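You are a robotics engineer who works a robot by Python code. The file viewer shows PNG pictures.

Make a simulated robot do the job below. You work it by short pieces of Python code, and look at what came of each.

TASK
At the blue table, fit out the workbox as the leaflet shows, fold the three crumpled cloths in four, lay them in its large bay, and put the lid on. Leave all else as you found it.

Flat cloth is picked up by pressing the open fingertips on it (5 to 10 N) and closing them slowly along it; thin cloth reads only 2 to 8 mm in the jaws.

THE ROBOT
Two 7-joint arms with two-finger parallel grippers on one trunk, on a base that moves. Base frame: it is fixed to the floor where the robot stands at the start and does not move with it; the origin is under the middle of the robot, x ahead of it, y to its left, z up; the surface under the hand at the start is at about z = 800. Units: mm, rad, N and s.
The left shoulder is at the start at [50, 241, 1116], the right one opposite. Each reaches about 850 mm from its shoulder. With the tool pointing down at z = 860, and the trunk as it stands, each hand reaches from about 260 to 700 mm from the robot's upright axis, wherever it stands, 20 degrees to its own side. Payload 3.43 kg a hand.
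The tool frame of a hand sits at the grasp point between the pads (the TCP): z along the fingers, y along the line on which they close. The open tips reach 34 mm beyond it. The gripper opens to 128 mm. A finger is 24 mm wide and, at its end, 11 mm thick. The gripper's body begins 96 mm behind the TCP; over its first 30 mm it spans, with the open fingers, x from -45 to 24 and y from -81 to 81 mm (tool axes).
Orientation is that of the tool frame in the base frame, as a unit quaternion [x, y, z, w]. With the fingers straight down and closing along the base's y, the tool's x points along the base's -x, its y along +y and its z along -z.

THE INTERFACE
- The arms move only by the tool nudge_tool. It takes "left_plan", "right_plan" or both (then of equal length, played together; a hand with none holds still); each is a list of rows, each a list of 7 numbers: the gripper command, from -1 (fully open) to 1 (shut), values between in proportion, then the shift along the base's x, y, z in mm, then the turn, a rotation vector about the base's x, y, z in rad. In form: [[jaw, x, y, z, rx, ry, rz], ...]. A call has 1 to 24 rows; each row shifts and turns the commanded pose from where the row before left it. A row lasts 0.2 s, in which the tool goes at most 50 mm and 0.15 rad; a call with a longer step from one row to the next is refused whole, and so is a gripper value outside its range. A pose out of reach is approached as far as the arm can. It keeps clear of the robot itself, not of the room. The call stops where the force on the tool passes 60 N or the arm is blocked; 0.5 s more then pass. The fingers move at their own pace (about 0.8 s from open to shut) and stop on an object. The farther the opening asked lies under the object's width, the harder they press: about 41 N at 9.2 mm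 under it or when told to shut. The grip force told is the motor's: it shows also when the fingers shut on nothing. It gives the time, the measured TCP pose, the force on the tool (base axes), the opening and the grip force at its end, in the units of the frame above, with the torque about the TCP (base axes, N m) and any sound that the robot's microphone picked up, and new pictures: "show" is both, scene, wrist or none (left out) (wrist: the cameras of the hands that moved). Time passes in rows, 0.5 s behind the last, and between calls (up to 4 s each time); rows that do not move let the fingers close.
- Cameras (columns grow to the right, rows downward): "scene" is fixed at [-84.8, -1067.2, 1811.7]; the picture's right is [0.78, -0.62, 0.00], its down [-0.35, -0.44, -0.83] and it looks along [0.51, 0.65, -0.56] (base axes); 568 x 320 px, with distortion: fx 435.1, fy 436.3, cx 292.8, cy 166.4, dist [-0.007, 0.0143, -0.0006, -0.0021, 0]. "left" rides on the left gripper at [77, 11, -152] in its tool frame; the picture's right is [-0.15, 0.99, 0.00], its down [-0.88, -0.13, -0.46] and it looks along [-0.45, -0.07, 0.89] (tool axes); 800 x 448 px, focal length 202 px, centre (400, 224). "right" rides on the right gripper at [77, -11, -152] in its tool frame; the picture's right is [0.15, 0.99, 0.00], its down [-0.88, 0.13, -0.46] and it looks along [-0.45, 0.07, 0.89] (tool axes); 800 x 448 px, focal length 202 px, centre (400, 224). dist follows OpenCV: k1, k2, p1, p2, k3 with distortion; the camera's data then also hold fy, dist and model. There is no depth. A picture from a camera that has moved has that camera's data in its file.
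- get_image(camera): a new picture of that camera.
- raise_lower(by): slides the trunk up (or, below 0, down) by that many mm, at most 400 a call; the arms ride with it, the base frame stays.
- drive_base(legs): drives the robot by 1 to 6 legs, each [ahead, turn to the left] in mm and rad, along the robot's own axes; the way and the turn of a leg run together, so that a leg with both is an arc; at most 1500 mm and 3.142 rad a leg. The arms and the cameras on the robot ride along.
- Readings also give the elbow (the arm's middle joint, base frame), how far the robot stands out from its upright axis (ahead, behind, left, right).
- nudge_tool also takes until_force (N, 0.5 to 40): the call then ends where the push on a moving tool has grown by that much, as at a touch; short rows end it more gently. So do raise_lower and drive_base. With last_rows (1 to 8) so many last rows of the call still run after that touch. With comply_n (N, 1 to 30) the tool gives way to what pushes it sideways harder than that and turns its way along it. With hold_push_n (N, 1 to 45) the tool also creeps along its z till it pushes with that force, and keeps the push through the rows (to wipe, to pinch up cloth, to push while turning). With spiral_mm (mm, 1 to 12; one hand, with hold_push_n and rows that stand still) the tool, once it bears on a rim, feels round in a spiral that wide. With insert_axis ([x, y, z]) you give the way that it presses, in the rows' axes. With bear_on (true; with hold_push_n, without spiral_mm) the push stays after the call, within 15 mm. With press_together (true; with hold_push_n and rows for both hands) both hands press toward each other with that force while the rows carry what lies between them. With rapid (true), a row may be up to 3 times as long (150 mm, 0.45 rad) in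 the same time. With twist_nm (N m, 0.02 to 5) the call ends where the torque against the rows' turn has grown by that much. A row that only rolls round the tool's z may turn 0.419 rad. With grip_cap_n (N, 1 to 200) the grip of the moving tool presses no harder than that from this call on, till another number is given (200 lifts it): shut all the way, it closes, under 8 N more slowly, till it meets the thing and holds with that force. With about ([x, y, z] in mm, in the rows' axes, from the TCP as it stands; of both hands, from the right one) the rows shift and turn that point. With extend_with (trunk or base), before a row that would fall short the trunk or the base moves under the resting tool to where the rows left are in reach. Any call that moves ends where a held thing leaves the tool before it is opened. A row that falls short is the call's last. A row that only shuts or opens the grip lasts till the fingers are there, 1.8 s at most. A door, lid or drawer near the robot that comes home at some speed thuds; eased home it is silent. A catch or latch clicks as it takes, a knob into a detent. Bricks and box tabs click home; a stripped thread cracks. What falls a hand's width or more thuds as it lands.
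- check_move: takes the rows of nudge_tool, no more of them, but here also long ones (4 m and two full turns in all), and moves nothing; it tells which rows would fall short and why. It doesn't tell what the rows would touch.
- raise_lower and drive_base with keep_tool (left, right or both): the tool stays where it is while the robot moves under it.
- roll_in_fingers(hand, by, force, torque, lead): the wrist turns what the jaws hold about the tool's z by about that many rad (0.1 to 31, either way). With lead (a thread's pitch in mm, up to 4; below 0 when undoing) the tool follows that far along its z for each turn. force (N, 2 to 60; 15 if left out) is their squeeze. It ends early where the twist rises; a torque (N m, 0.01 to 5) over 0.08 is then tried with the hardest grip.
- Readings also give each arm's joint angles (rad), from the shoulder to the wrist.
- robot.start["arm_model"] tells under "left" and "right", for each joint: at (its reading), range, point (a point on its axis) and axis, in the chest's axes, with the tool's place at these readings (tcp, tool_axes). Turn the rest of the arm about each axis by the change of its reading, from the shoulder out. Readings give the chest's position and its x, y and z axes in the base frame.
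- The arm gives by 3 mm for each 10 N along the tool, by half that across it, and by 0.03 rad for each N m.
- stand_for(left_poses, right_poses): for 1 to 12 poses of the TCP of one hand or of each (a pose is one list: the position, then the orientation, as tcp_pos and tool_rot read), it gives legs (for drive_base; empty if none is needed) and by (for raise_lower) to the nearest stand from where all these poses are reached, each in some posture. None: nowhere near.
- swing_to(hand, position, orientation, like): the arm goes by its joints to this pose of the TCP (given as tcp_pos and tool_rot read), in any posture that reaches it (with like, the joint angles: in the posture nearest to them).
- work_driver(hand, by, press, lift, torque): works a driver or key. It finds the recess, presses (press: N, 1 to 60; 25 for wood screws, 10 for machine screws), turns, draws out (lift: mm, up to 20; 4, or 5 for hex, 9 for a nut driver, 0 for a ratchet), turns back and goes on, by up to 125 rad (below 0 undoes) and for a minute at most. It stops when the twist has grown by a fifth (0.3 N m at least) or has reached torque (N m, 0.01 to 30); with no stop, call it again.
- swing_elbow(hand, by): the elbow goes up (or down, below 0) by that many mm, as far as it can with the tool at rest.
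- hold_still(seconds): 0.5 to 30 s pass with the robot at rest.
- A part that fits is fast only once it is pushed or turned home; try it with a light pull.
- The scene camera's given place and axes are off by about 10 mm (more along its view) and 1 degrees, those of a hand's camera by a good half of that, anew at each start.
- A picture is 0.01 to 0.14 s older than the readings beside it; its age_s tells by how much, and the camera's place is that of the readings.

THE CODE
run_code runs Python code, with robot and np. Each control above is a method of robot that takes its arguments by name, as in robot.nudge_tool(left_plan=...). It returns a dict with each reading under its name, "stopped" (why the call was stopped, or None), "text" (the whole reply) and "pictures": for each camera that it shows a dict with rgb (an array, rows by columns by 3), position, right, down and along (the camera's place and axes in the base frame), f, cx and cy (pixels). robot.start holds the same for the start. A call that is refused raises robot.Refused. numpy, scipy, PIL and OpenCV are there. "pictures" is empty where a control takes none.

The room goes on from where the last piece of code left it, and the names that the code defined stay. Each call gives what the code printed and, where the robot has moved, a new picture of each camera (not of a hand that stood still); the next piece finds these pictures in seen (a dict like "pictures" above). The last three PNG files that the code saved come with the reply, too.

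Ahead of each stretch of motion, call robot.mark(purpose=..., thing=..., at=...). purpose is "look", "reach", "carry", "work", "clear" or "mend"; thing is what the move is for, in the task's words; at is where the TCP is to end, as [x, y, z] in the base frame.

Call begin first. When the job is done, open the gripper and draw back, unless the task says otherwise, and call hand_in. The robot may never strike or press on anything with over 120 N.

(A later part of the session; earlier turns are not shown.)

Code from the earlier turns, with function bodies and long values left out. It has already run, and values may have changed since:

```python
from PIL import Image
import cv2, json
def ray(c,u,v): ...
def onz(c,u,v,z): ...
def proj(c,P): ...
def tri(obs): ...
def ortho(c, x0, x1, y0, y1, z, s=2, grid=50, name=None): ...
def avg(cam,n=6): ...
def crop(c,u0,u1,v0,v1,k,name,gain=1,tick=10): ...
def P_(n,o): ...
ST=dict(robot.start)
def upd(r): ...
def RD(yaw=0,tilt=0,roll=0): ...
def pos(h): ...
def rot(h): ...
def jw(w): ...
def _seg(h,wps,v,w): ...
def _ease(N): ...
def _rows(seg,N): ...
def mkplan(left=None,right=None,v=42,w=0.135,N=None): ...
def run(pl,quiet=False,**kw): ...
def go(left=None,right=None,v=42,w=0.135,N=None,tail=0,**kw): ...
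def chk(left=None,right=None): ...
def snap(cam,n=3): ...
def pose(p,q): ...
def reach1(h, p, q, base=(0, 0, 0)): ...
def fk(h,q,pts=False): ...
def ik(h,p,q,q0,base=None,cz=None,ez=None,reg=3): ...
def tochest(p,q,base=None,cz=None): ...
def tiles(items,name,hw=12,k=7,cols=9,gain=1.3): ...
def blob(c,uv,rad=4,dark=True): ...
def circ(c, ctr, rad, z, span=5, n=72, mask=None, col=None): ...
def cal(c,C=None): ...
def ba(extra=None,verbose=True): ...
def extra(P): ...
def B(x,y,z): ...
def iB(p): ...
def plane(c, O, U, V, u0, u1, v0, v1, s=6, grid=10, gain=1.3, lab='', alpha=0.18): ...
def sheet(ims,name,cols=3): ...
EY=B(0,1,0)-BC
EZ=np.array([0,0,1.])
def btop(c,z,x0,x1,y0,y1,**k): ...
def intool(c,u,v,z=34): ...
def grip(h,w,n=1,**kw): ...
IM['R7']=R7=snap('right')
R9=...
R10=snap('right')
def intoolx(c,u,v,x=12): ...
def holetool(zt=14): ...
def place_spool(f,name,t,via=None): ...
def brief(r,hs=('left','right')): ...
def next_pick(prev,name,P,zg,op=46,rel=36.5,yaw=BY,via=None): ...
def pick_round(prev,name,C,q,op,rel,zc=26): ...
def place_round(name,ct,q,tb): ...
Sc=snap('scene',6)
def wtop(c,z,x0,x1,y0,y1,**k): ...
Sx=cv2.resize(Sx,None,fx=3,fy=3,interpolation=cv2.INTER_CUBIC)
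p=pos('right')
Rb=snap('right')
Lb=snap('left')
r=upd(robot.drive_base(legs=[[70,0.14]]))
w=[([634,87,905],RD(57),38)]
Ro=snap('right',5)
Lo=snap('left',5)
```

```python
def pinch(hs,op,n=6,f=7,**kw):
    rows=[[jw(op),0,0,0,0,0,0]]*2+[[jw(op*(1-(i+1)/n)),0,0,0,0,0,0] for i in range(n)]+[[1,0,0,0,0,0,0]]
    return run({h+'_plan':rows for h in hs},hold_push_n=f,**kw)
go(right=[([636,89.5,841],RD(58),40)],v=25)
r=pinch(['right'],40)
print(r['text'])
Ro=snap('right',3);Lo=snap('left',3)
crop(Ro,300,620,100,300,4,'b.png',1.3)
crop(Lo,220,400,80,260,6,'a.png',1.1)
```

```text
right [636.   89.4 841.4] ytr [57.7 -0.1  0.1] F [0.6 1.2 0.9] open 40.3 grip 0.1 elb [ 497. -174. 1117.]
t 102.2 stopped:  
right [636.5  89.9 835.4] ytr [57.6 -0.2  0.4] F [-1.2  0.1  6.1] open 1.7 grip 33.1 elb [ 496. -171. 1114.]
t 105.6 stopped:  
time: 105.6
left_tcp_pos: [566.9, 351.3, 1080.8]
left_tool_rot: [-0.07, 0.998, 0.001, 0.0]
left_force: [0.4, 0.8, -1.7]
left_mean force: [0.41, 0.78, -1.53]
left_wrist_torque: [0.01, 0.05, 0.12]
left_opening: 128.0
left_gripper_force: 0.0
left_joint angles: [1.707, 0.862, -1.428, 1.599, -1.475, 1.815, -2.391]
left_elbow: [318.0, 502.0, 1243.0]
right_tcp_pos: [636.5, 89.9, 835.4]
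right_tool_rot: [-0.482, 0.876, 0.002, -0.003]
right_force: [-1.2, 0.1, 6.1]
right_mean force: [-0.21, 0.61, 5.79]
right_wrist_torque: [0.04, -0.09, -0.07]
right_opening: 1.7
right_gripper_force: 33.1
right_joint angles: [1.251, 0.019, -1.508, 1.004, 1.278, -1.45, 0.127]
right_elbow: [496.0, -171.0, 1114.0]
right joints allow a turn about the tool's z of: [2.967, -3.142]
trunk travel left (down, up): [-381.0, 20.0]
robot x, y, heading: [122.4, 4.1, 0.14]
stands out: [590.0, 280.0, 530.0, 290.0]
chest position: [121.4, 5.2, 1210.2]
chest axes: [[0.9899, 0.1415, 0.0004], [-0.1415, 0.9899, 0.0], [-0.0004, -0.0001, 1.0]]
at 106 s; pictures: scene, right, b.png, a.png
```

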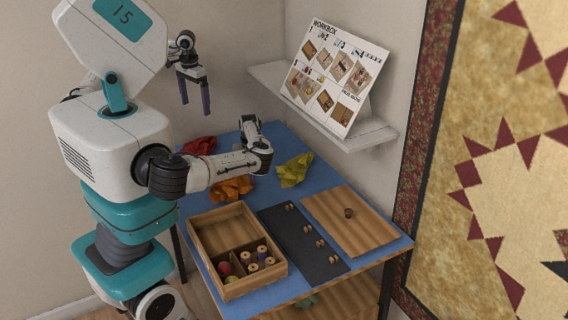

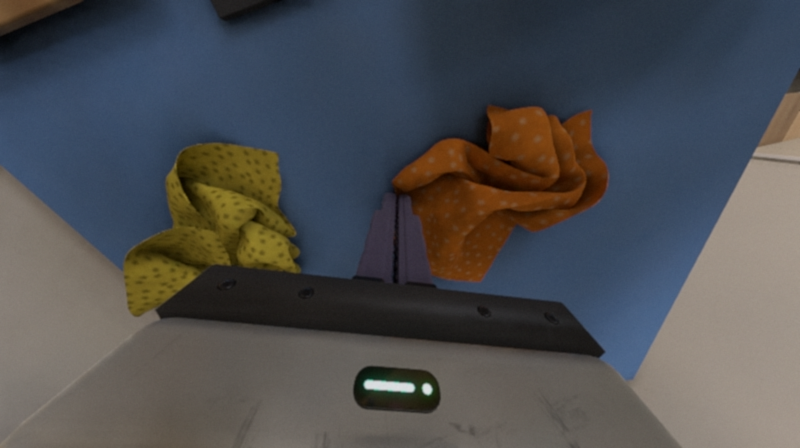

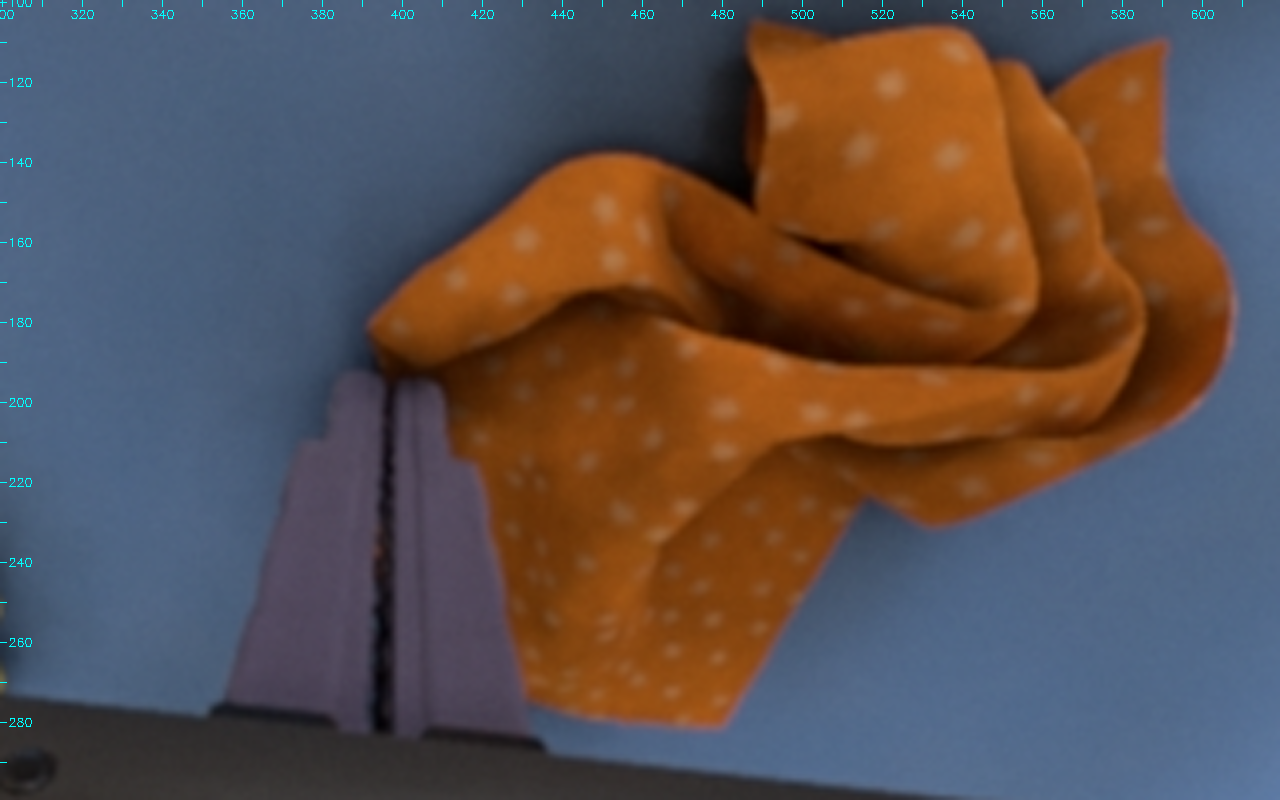

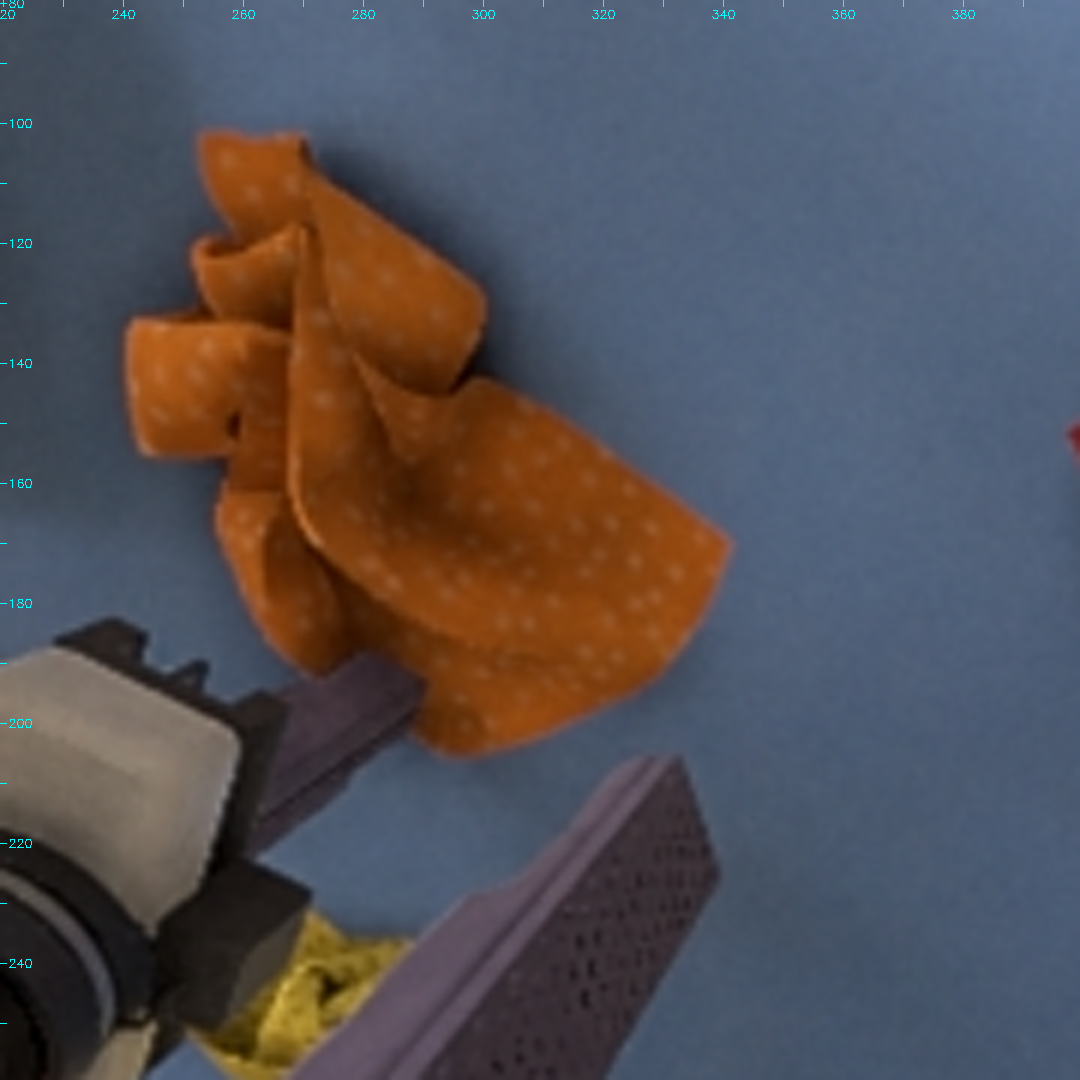

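```python
def tipto(p,q,d=34): return np.array(p,float)-q.apply([0,0,d])
qr=RD(68,25)
wr=[(pos('right')+[0,-4,18],RD(59,3)),(tipto([640,62,835],qr),qr)]
wl=[([560,300,1010],RD(90),40),([586,205,935],RD(172),40)]
chk(left=wl,right=wr)
robot.mark(purpose='reach',thing='orange cloth, second corner',at=[588,190,835])
pl=mkplan(left=wl,w=.148);N=len(pl['left_plan']);print(N)
pr=mkplan(right=wr,N=8)['right_plan'];pl['right_plan']=pr+[[1,0,0,0,0,0,0]]*(N-8)
r=run(pl)
Ro=snap('right',3);Lo=snap('left',3)
sheet([wtop(c,805,430,700,10,250,s=3,grid=50,lab=n,gain=g) for n,c,g in(('R',Ro,1.3),('L',Lo,1.1))],'a.png',2)
```

```text
every row is in reach
22
left [586.8 204.9 934.6] ytr [172.1   0.   -0.1] F [-1.2  2.3 -1.9] open 39.6 grip 0.2 elb [ 389.  431. 1185.]
right [634.8  48.  863.6] ytr [67.8 25.2  0. ] F [-0.3  1.8  0.5] open 1.7 grip 32.6 elb [ 479. -321. 1097.]
t 110.4 stopped:
at 110 s; pictures: scene, right, left, a.png
```

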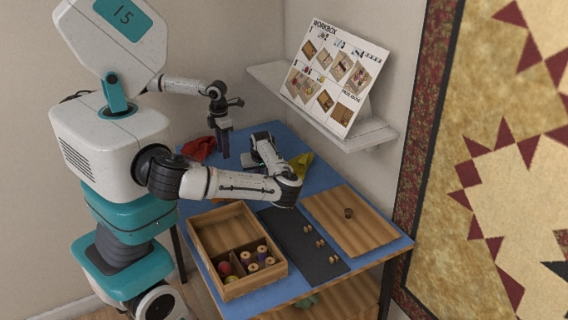

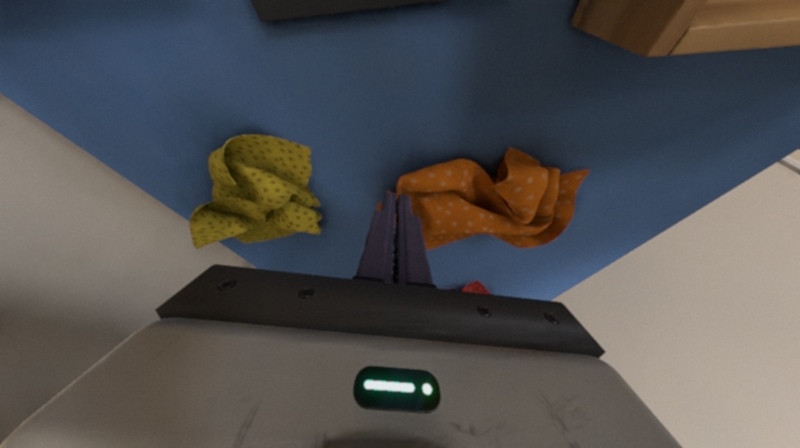

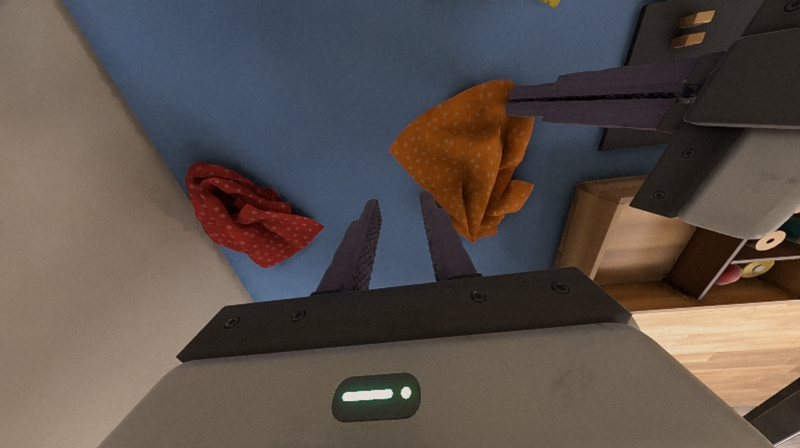

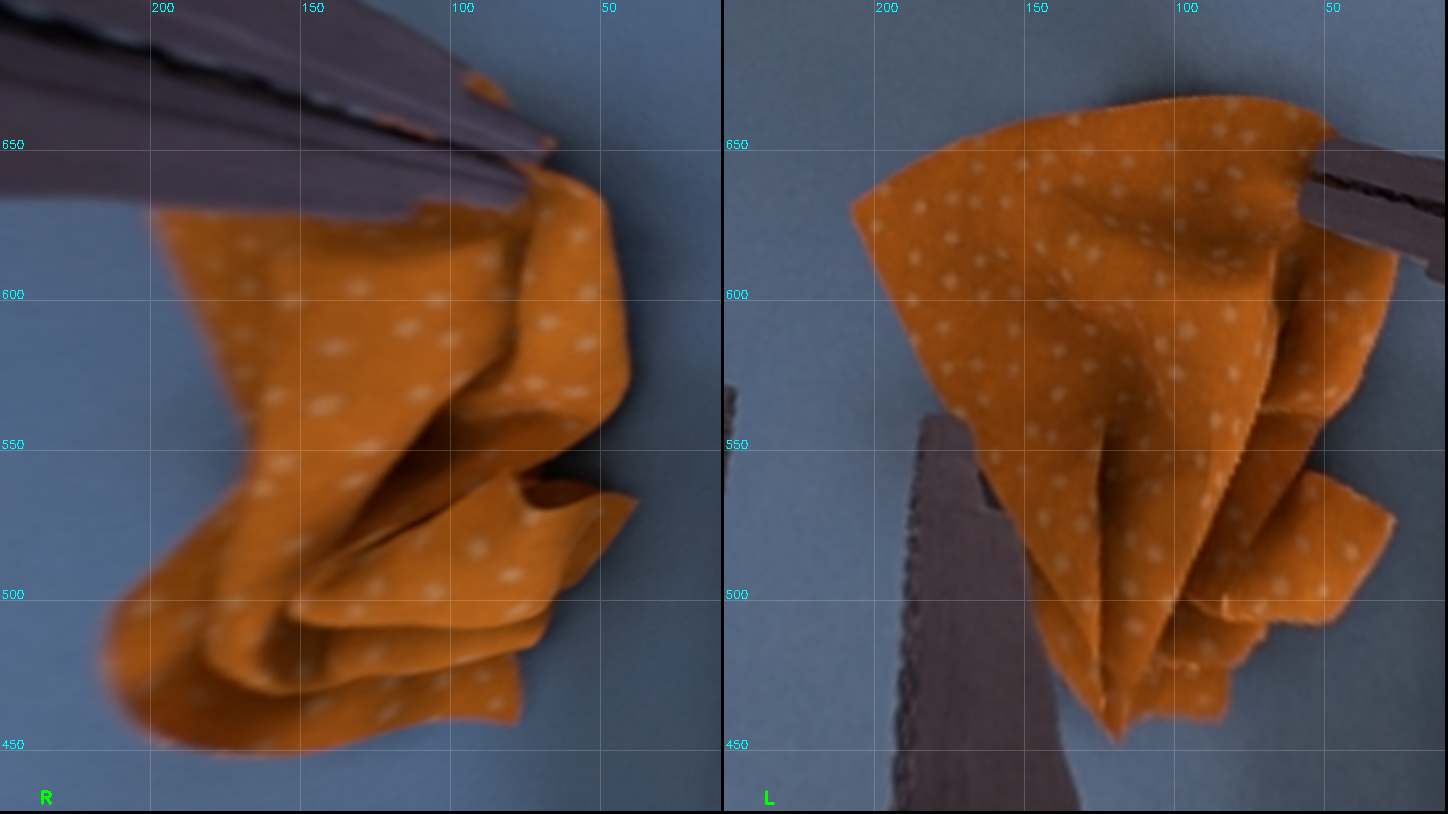

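```python
robot.mark(purpose='reach',thing='orange cloth, second corner',at=[623,181,835])
w=[([620,183,875],RD(162),40),([623,181,839],RD(162),40)]
chk(left=w)
go(left=w,v=28)
r=pinch(['left'],40)
Ro=snap('right',3);Lo=snap('left',3)
sheet([wtop(c,805,430,700,10,250,s=3,grid=50,lab=n,gain=g) for n,c,g in(('R',Ro,1.3),('L',Lo,1.1))],'a.png',2)
```

```text
every row is in reach
left [622.6 181.1 839.4] ytr [161.7   0.3   0.2] F [-2.   0.7 -2. ] open 39.6 grip 0.0 elb [ 410.  382. 1139.]
t 111.9 stopped:  
left [623.4 180.2 835.2] ytr [161.7  -0.5   0.2] F [ 0.1 -0.1  7.2] open 2.0 grip 40.0 elb [ 409.  383. 1136.]
t 114.4 stopped:
at 114 s; pictures: scene, left, a.png
```

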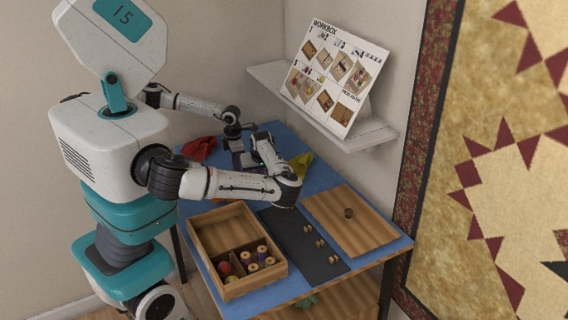

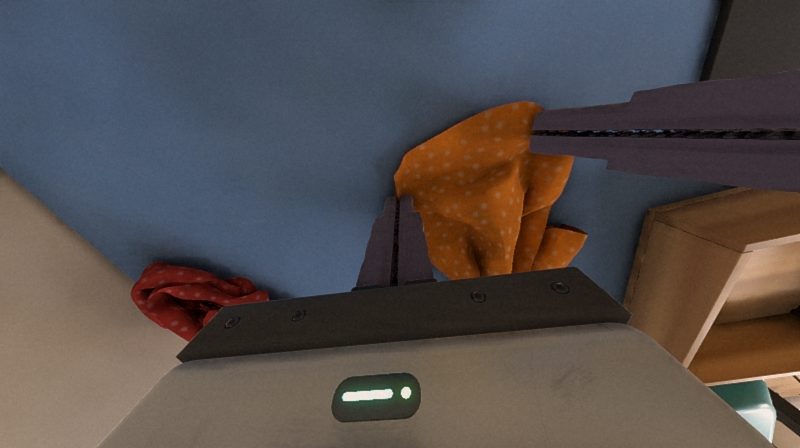

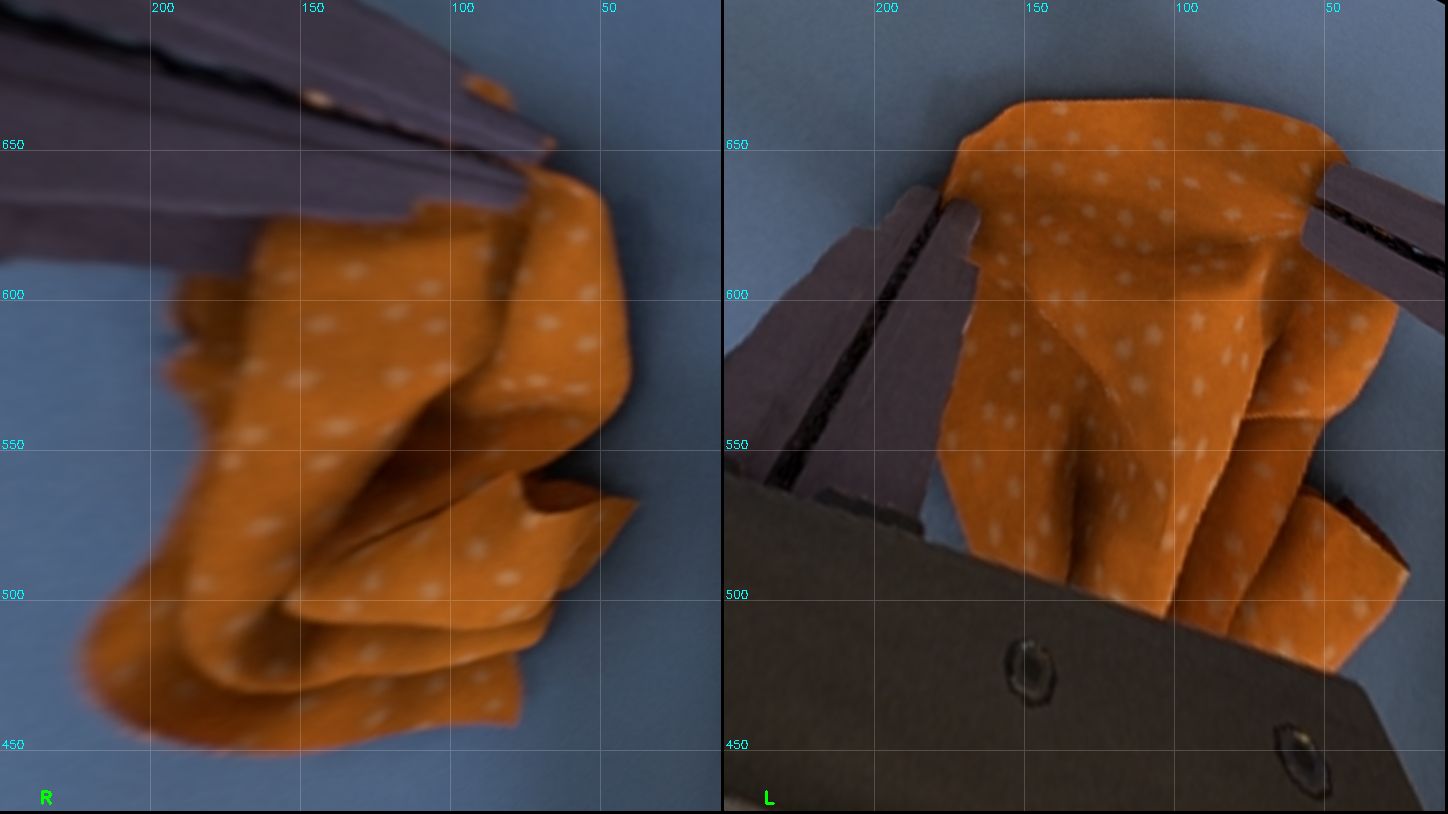

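```python
def tip(h): return pos(h)+rot(h).apply([0,0,34])
def two(path,**kw):
    # path: list of (centre in box frame, half gap, left rot, right rot); both hands keep step
    L=[];Rr=[]
    for c,hg,ql,qr in path:
        L.append((tipto(B(c[0],c[1]+hg,c[2]),ql),ql));Rr.append((tipto(B(c[0],c[1]-hg,c[2]),qr),qr))
    return L,Rr
def sync(L,Rr,v=36,w=.12,N=None):
    sl=_seg('left',L,v,w);sr=_seg('right',Rr,v,w)
    c=np.r_[0,np.cumsum(np.maximum(np.diff(sl[3]),np.diff(sr[3])))]
    if N is None:
        N=1
        while np.diff(_ease(N)).max()*c[-1]>1: N+=1
    return {'left_plan':_rows((*sl[:3],c),N),'right_plan':_rows((*sr[:3],c),N)}
print(iB(tip('left')),iB(tip('right')))
QL=RD(95,-30);QR=RD(70,30)
L,Rr=two([((185,345,850),63,RD(150,-8),RD(68,25)),((160,350,960),64,RD(120,-22),QR),((140,355,1090),64,QL,QR)])
pl=sync(L,Rr);print(len(pl['left_plan']),robot.check_move(**pl)['text'])
```

```text
[177.1 395.5 801.2] [213.3 281.  833.1]
13 every row is in reach
at 114 s; pictures: scene
```

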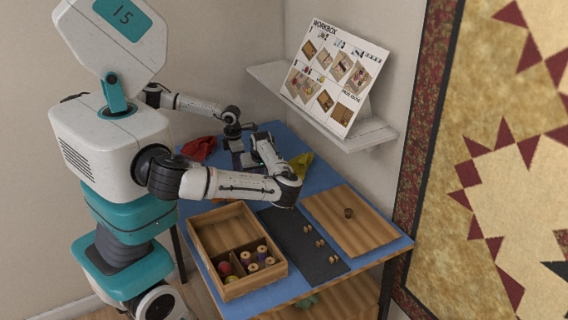

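```python
robot.mark(purpose='work',thing='orange cloth, shake out',at=list(Rr[-1][0]))
r=run(pl)
Ro=snap('right',3);Lo=snap('left',3);So=snap('scene',4)
crop(So,170,330,70,230,6,'a.png',1.3)
```

```text
left [ 588.8  227.1 1114.1] ytr [ 95.5 -29.9   0.3] F [-0.1  0.4 -1.9] open 2.0 grip 40.4 elb [ 335.  490. 1220.]
right [ 564.    67.8 1119.1] ytr [70.4 29.9 -0.3] F [ 0.3  1.8 -0.1] open 1.7 grip 33.2 elb [ 501. -320. 1210.]
t 117.5 stopped:
at 118 s; pictures: scene, right, left, a.png
```

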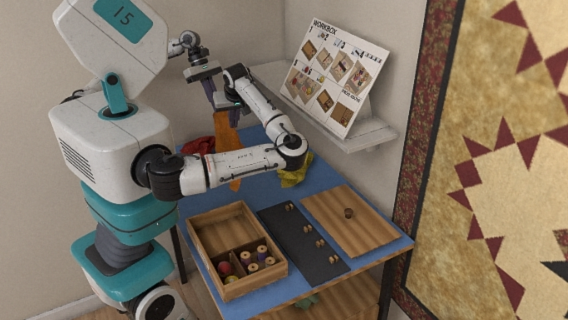

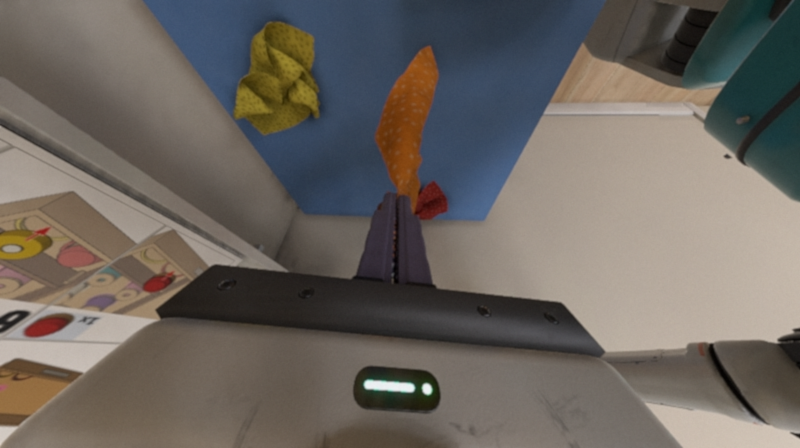

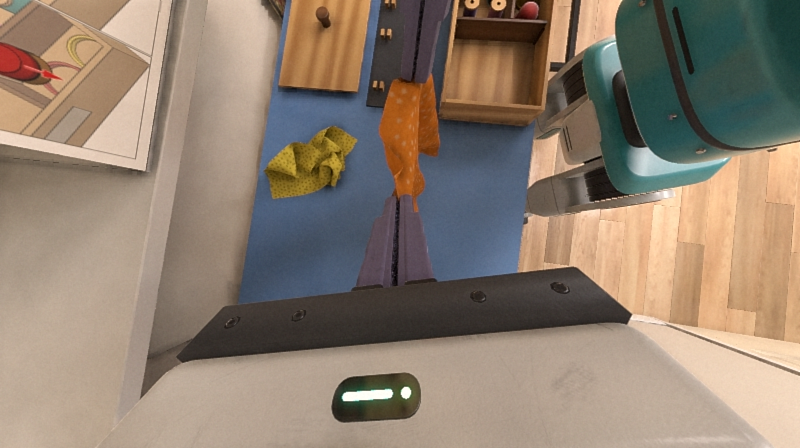

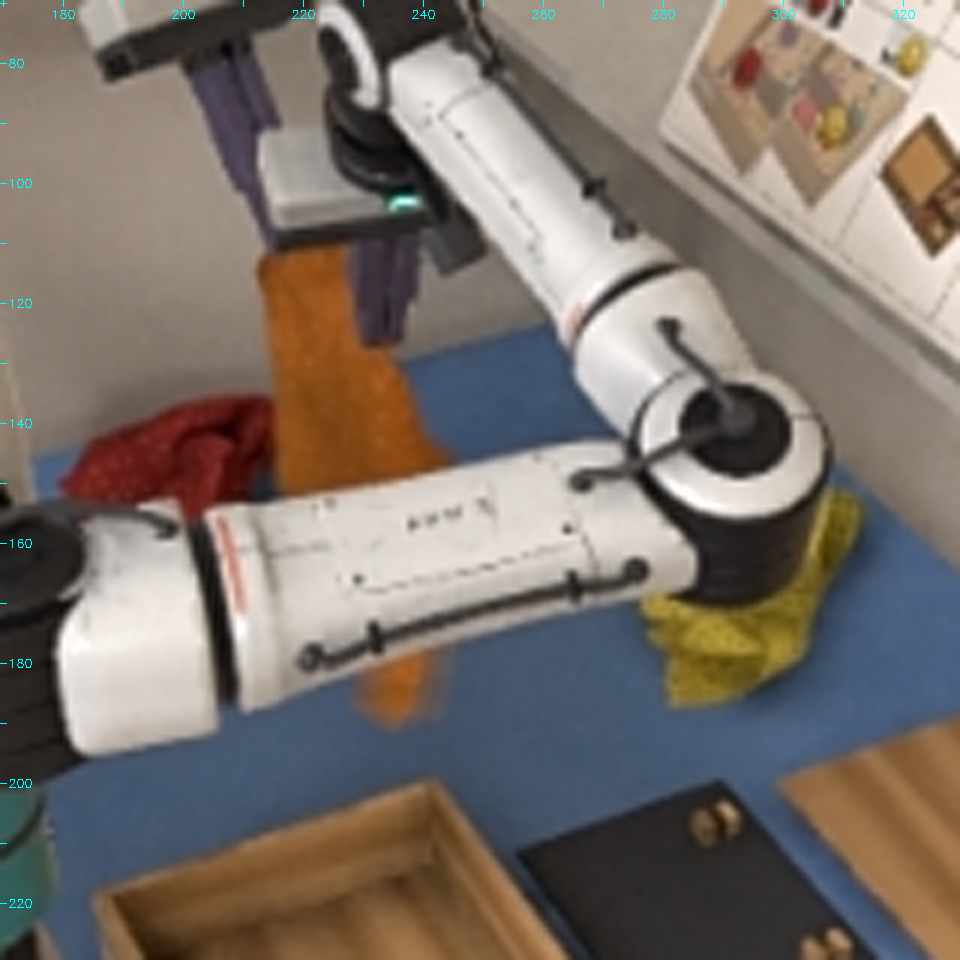

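```python
Ro=snap('right',1);Lo=snap('left',1);So=snap('scene',1)
sheet([crop(Ro,350,470,30,240,4,None,1.3),crop(Lo,350,470,50,240,4,None,1.1),crop(So,200,270,100,200,8,None,1.3)],'a.png',3)
sheet([plane(c,B(140,0,0),EY,EZ,500,200,1120,800,s=2.4,grid=50,gain=1.3) for c in(So,)],'b.png')
```

```text
at 120 s; pictures: a.png, b.png
```

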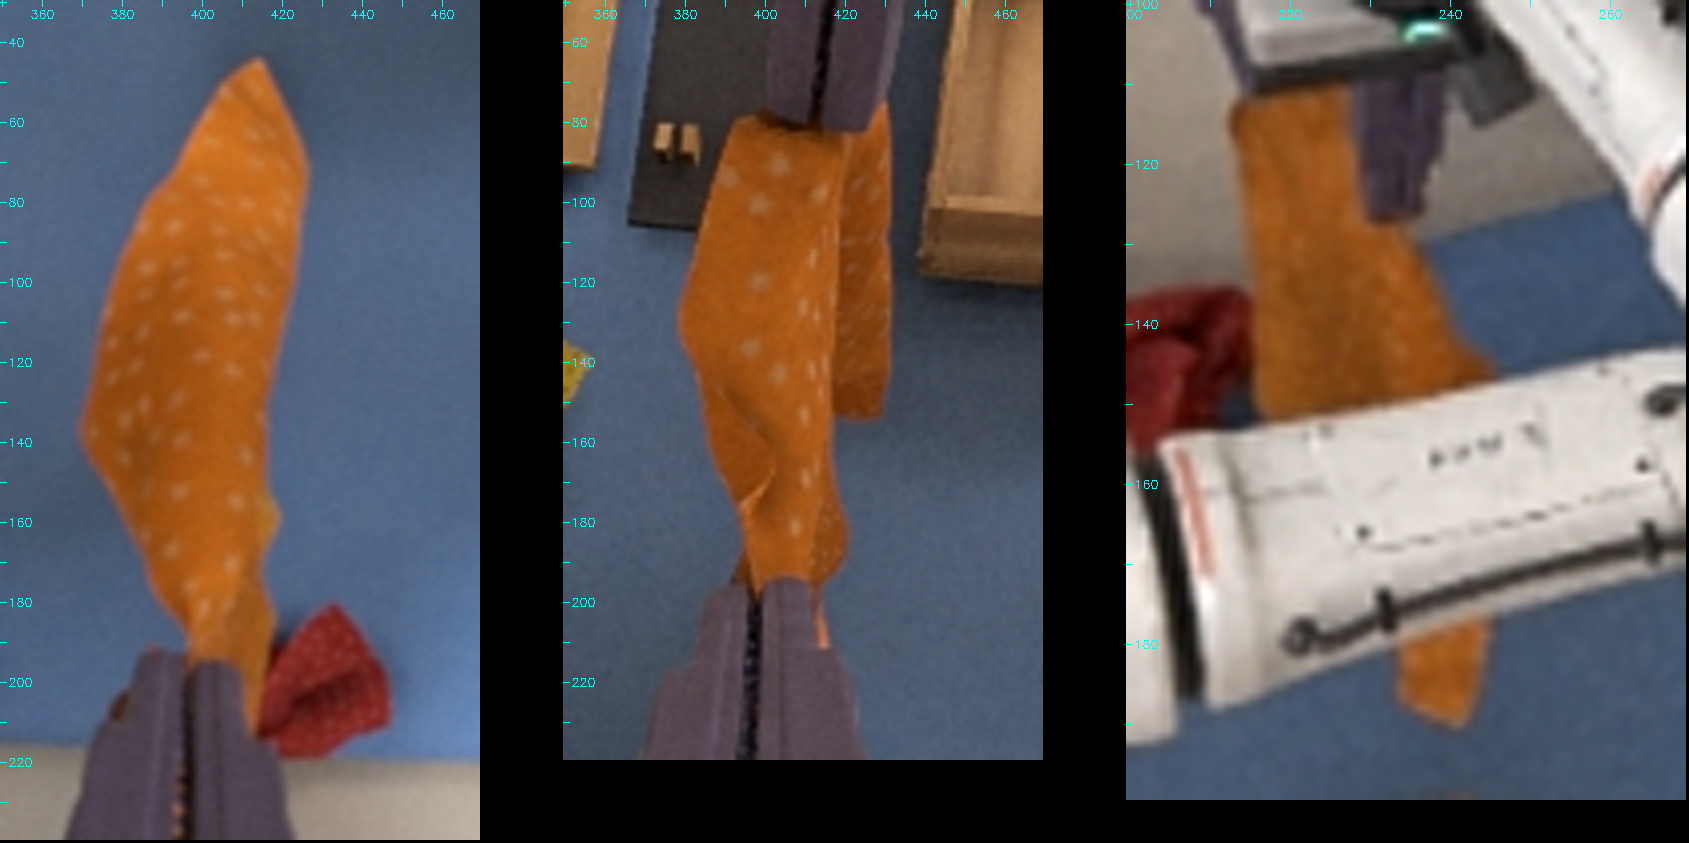

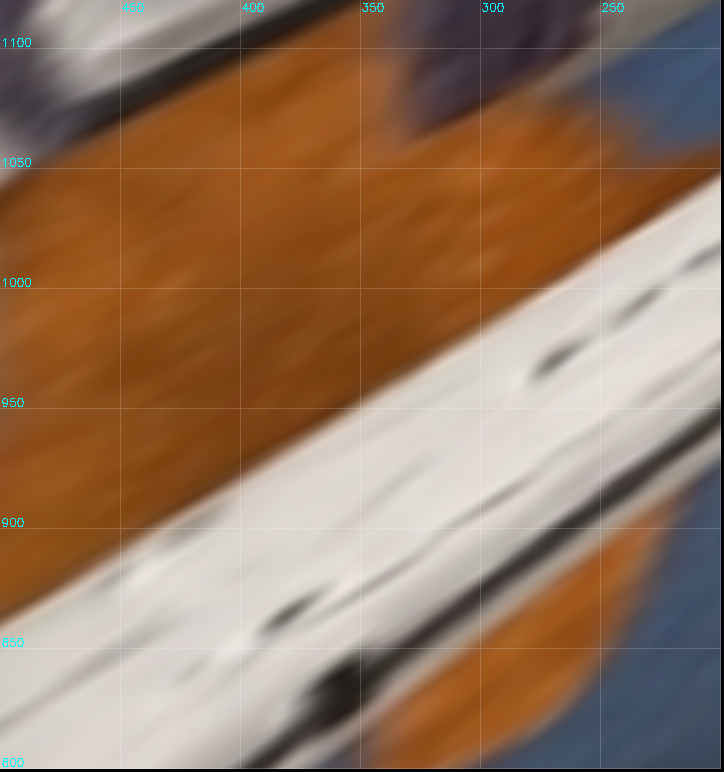

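```python
for o in([(Ro,414.5,44),(So,241.3,190)],[(Ro,370,138),(So,246,146)],[(Ro,426.5,71),(So,233.5,187)],[(Ro,426.5,71),(Lo,429,153)],[(Ro,414.5,44),(Lo,430,75)]):
    p,e=tri([(cal(c),u,v) for c,u,v in o]);print(iB(p),e)
for c,u,v in((Lo,378,130),(Lo,420,180),(Lo,429,153)):
    print([iB(onz(cal(c),u,v,z)) for z in(1090,1000,850)])
print(iB(tip('left')),iB(tip('right')))
```

```text
[129.3 235.3 848.4] [array([1. , 0.6]), array([0.4, 0. ])]
[177.5 279.6 998.5] [array([0.4, 0.1]), array([ 0.1, -0. ])]
[111.2 267.9 847.2] [array([0.5, 0.3]), array([0.2, 0. ])]
[113.4 268.  845.8] [array([-1.,  0.]), array([0.7, 0.1])]
[128.3 199.1 977.2] [array([-2.1,  0.1]), array([1.2, 0.1])]
[array([ 169.5,  348.3, 1090. ]), array([ 193.3,  303.8, 1000. ]), array([233.1, 229.8, 850. ])]
[array([ 122.1,  392.9, 1090. ]), array([ 123.8,  369.4, 1000. ]), array([126.5, 330.3, 850. ])]
[array([ 117.,  366., 1090.]), array([ 116.2,  329.9, 1000. ]), array([115. , 269.8, 850. ])]
[ 139.   419.6 1084.6] [ 140.4  291.4 1089.6]
at 120 s; pictures: none, as the robot has not moved
```

```python
robot.mark(purpose='work',thing='orange cloth, stretch',at=list(pos('right')-EY*15))
d=EY*3
r=run({'left_plan':[[1,*map(float,d),0,0,0]]*12,'right_plan':[[1,*map(float,-d),0,0,0]]*12},until_force=5)
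print(iB(tip('left')),iB(tip('right')),np.linalg.norm(tip('left')-tip('right')))
Ro=snap('right',1);Lo=snap('left',1);So=snap('scene',1)
sheet([crop(Ro,350,470,20,240,4,None,1.3),crop(Lo,350,470,20,240,4,None,1.1),crop(So,200,270,100,200,8,None,1.3)],'a.png',3)
```

```text
left [ 588.9  227.8 1113.6] ytr [ 95.5 -30.3   0.5] F [-0.4 -1.  -1.7] open 2.0 grip 40.3 elb [ 335.  491. 1219.]
right [ 563.6   66.1 1119.6] ytr [70.4 30.3  0.1] F [ 0.3  4.1 -0.8] open 1.7 grip 33.1 elb [ 501. -323. 1208.]
t 121.1 stopped: stopped in row 3 (left hand): the force on the tool changed by as much as was asked; the commanded pose now li 
[ 139.   420.  1084.3] [ 140.1  289.9 1090.2] 130.2629828433302
at 121 s; pictures: scene, a.png
```

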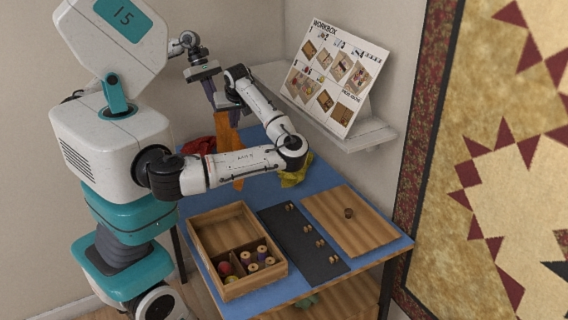

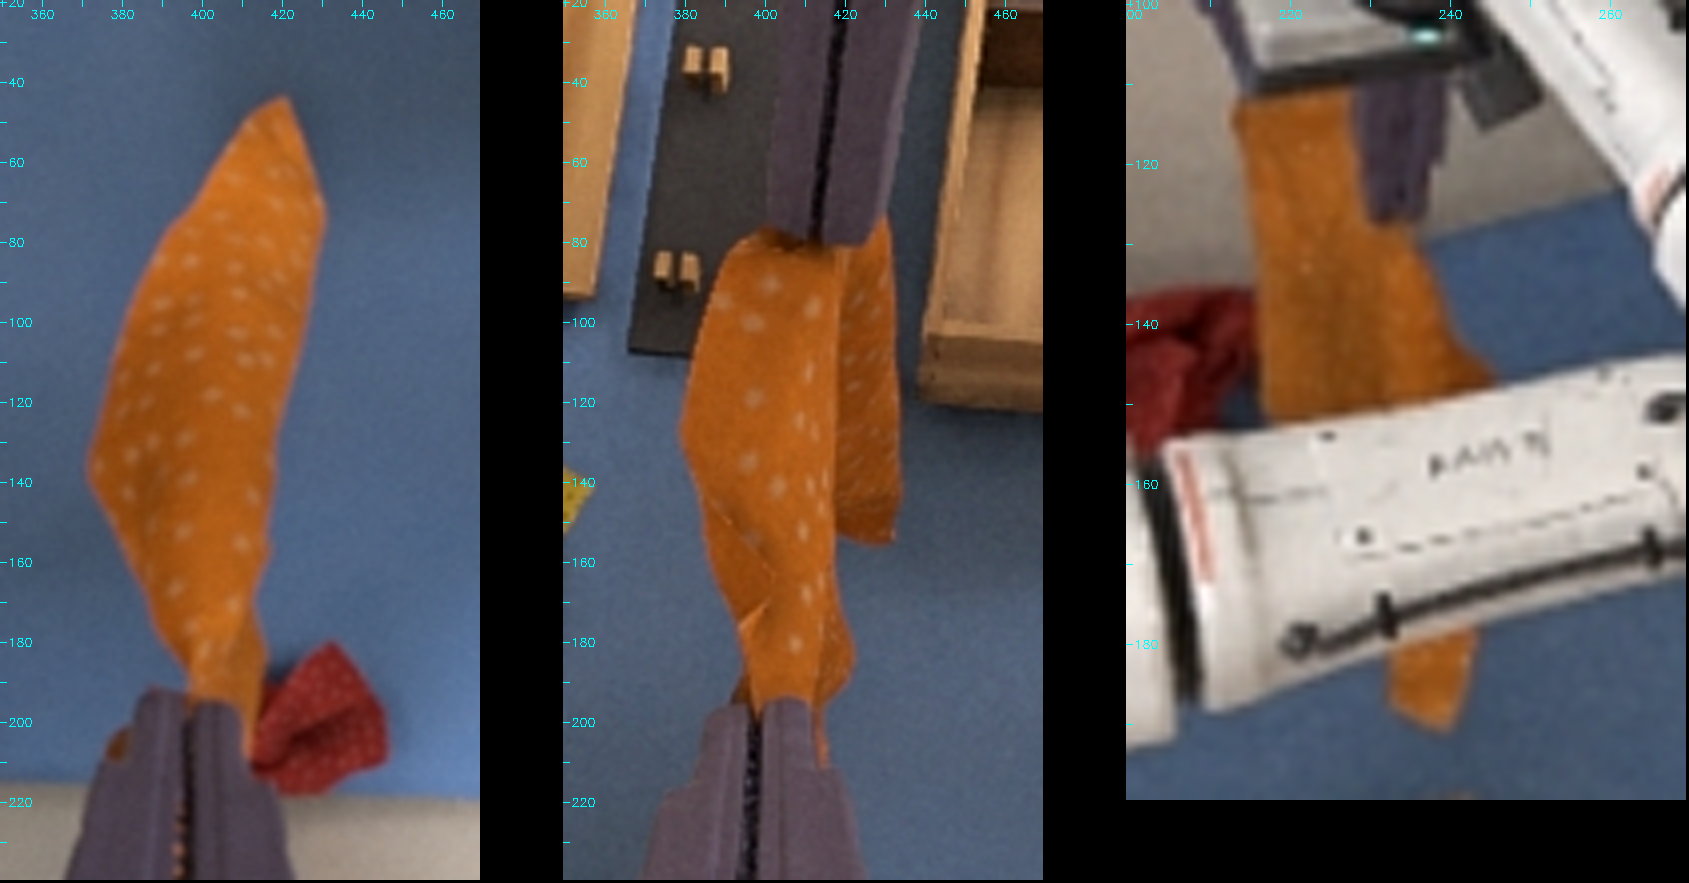

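```python
for z in(1090,1105,1120):
    print(z,'L',[iB(onz(cal(Lo),u,v,z)).round() for u,v in((197,30),(160,210),(146,300))],'R',[iB(onz(cal(Ro),u,v,z)).round() for u,v in((0,79),(130,167),(240,245))],'S',[iB(onz(cal(So),u,v,z)).round() for u,v in((246.3,68),(347,149))])
sheet([crop(Lo,0,300,0,400,2,None,1.),crop(Ro,0,320,0,400,2,None,1.2)],'a.png')
```

```text
1090 L [array([ 387.,  254., 1090.]), array([ 392.,  456., 1090.]), array([ 389.,  551., 1090.])] R [array([ 376.,  177., 1090.]), array([ 378.,  246., 1090.]), array([ 392.,  404., 1090.])] S [array([ 388.,  739., 1090.]), array([ 392.,  -32., 1090.])]
1105 L [array([ 366.,  269., 1105.]), array([ 370.,  455., 1105.]), array([ 368.,  542., 1105.])] R [array([ 345.,  171., 1105.]), array([ 346.,  232., 1105.]), array([ 359.,  371., 1105.])] S [array([ 373.,  704., 1105.]), array([ 378.,  -51., 1105.])]
1120 L [array([ 345.,  284., 1120.]), array([ 349.,  454., 1120.]), array([ 347.,  534., 1120.])] R [array([ 313.,  166., 1120.]), array([ 315.,  218., 1120.]), array([ 326.,  338., 1120.])] S [array([ 359.,  669., 1120.]), array([ 363.,  -70., 1120.])]
at 121 s; pictures: a.png
```

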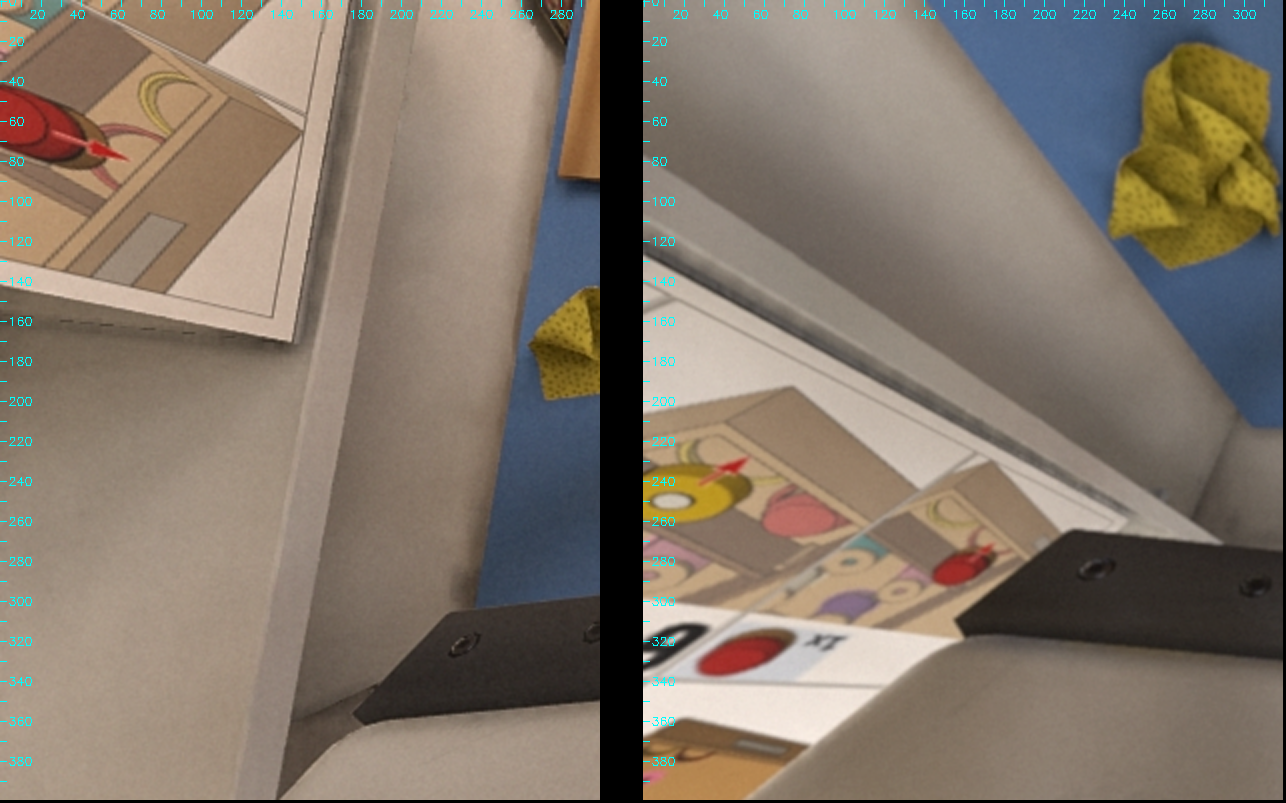

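```python
QL2=RD(95,-15);QR2=RD(70,25)
L,Rr=two([((240,352,1082),64.5,QL,QR),((250,352,1055),64.5,QL,QR),((225,352,1028),64.5,RD(95,-28),QR),((5,352,852),64.5,QL2,QR2)])
pl=sync(L,Rr,v=26);print(len(pl['left_plan']),robot.check_move(**pl)['text'])
robot.mark(purpose='work',thing='orange cloth, lay flat',at=list(Rr[-1][0]))
r=run(pl)
print(iB(ST['left_elbow']))
Ro=snap('right',3);Lo=snap('left',3);So=snap('scene',4)
sheet([btop(c,803,-40,300,200,520,s=1.8,grid=50,gain=g) for c,g in((Lo,1.1),(Ro,1.3),(So,1.4))],'a.png',3)
```

```text
19 every row is in reach
left [456.6 238.4 885.7] ytr [ 94.8 -14.7  -0.4] F [-0.3 -3.6 -2.1] open 2.0 grip 39.6 elb [ 263.  530. 1155.]
right [430.8  89.3 882.7] ytr [69.8 24.9  0.1] F [0.5 4.2 0.4] open 1.7 grip 32.1 elb [ 478. -292. 1074.]
t 125.9 stopped:  
[-237.8  679.1 1155. ]
at 126 s; pictures: scene, right, left, a.png
```

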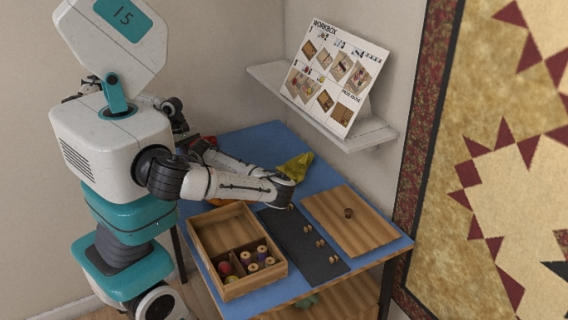

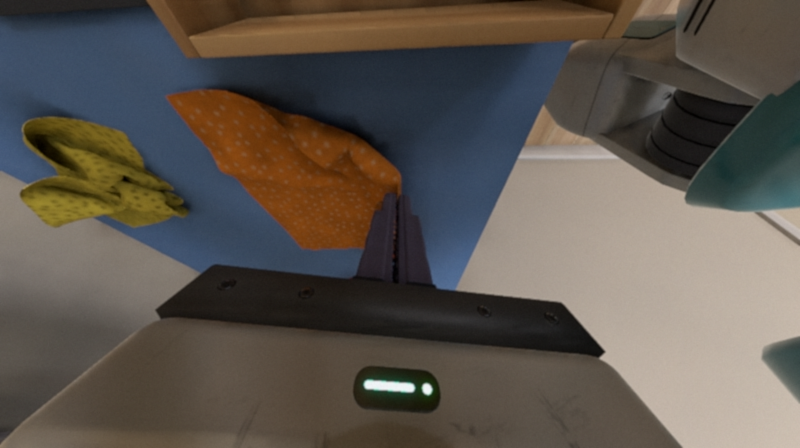

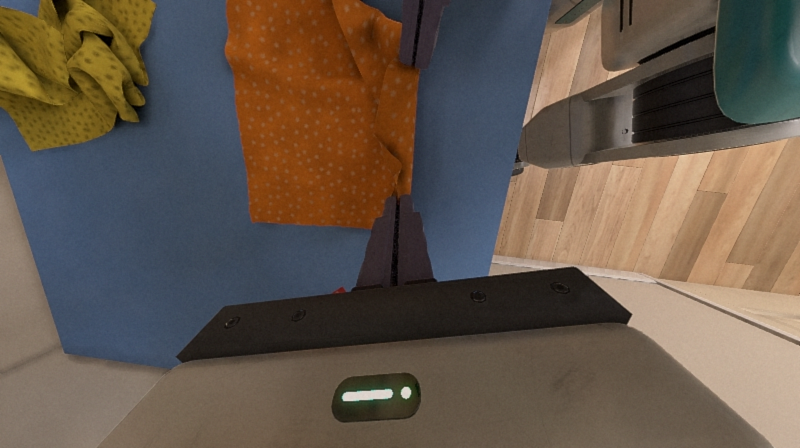

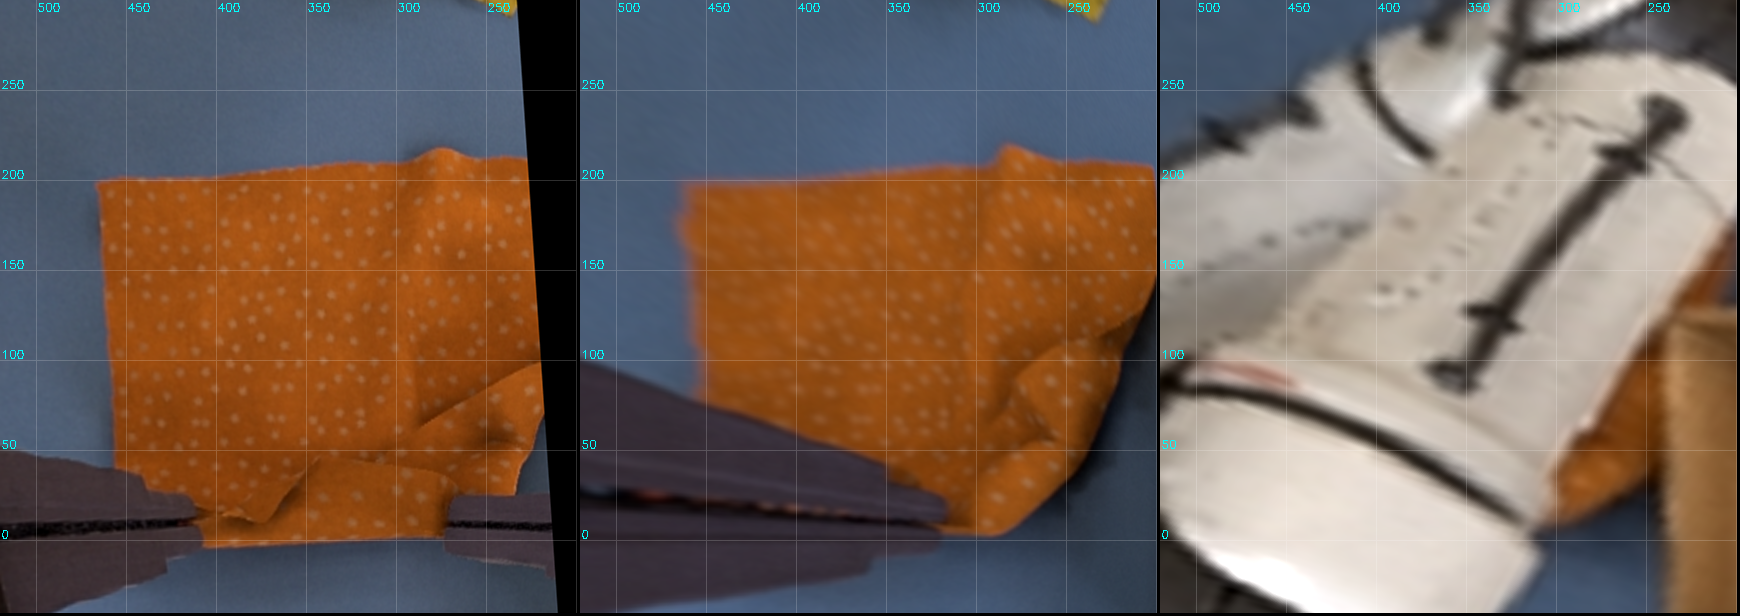

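```python
sheet([btop(c,803,-30,250,160,490,s=2.5,grid=50,gain=g) for c,g in((Lo,1.1),(Ro,1.3))],'a.png',2)
crop(Ro,150,430,70,260,5,'b.png',1.5)
crop(Lo,210,460,0,240,5,'c.png',1.2)
```

```text
at 126 s; pictures: a.png, b.png, c.png
```

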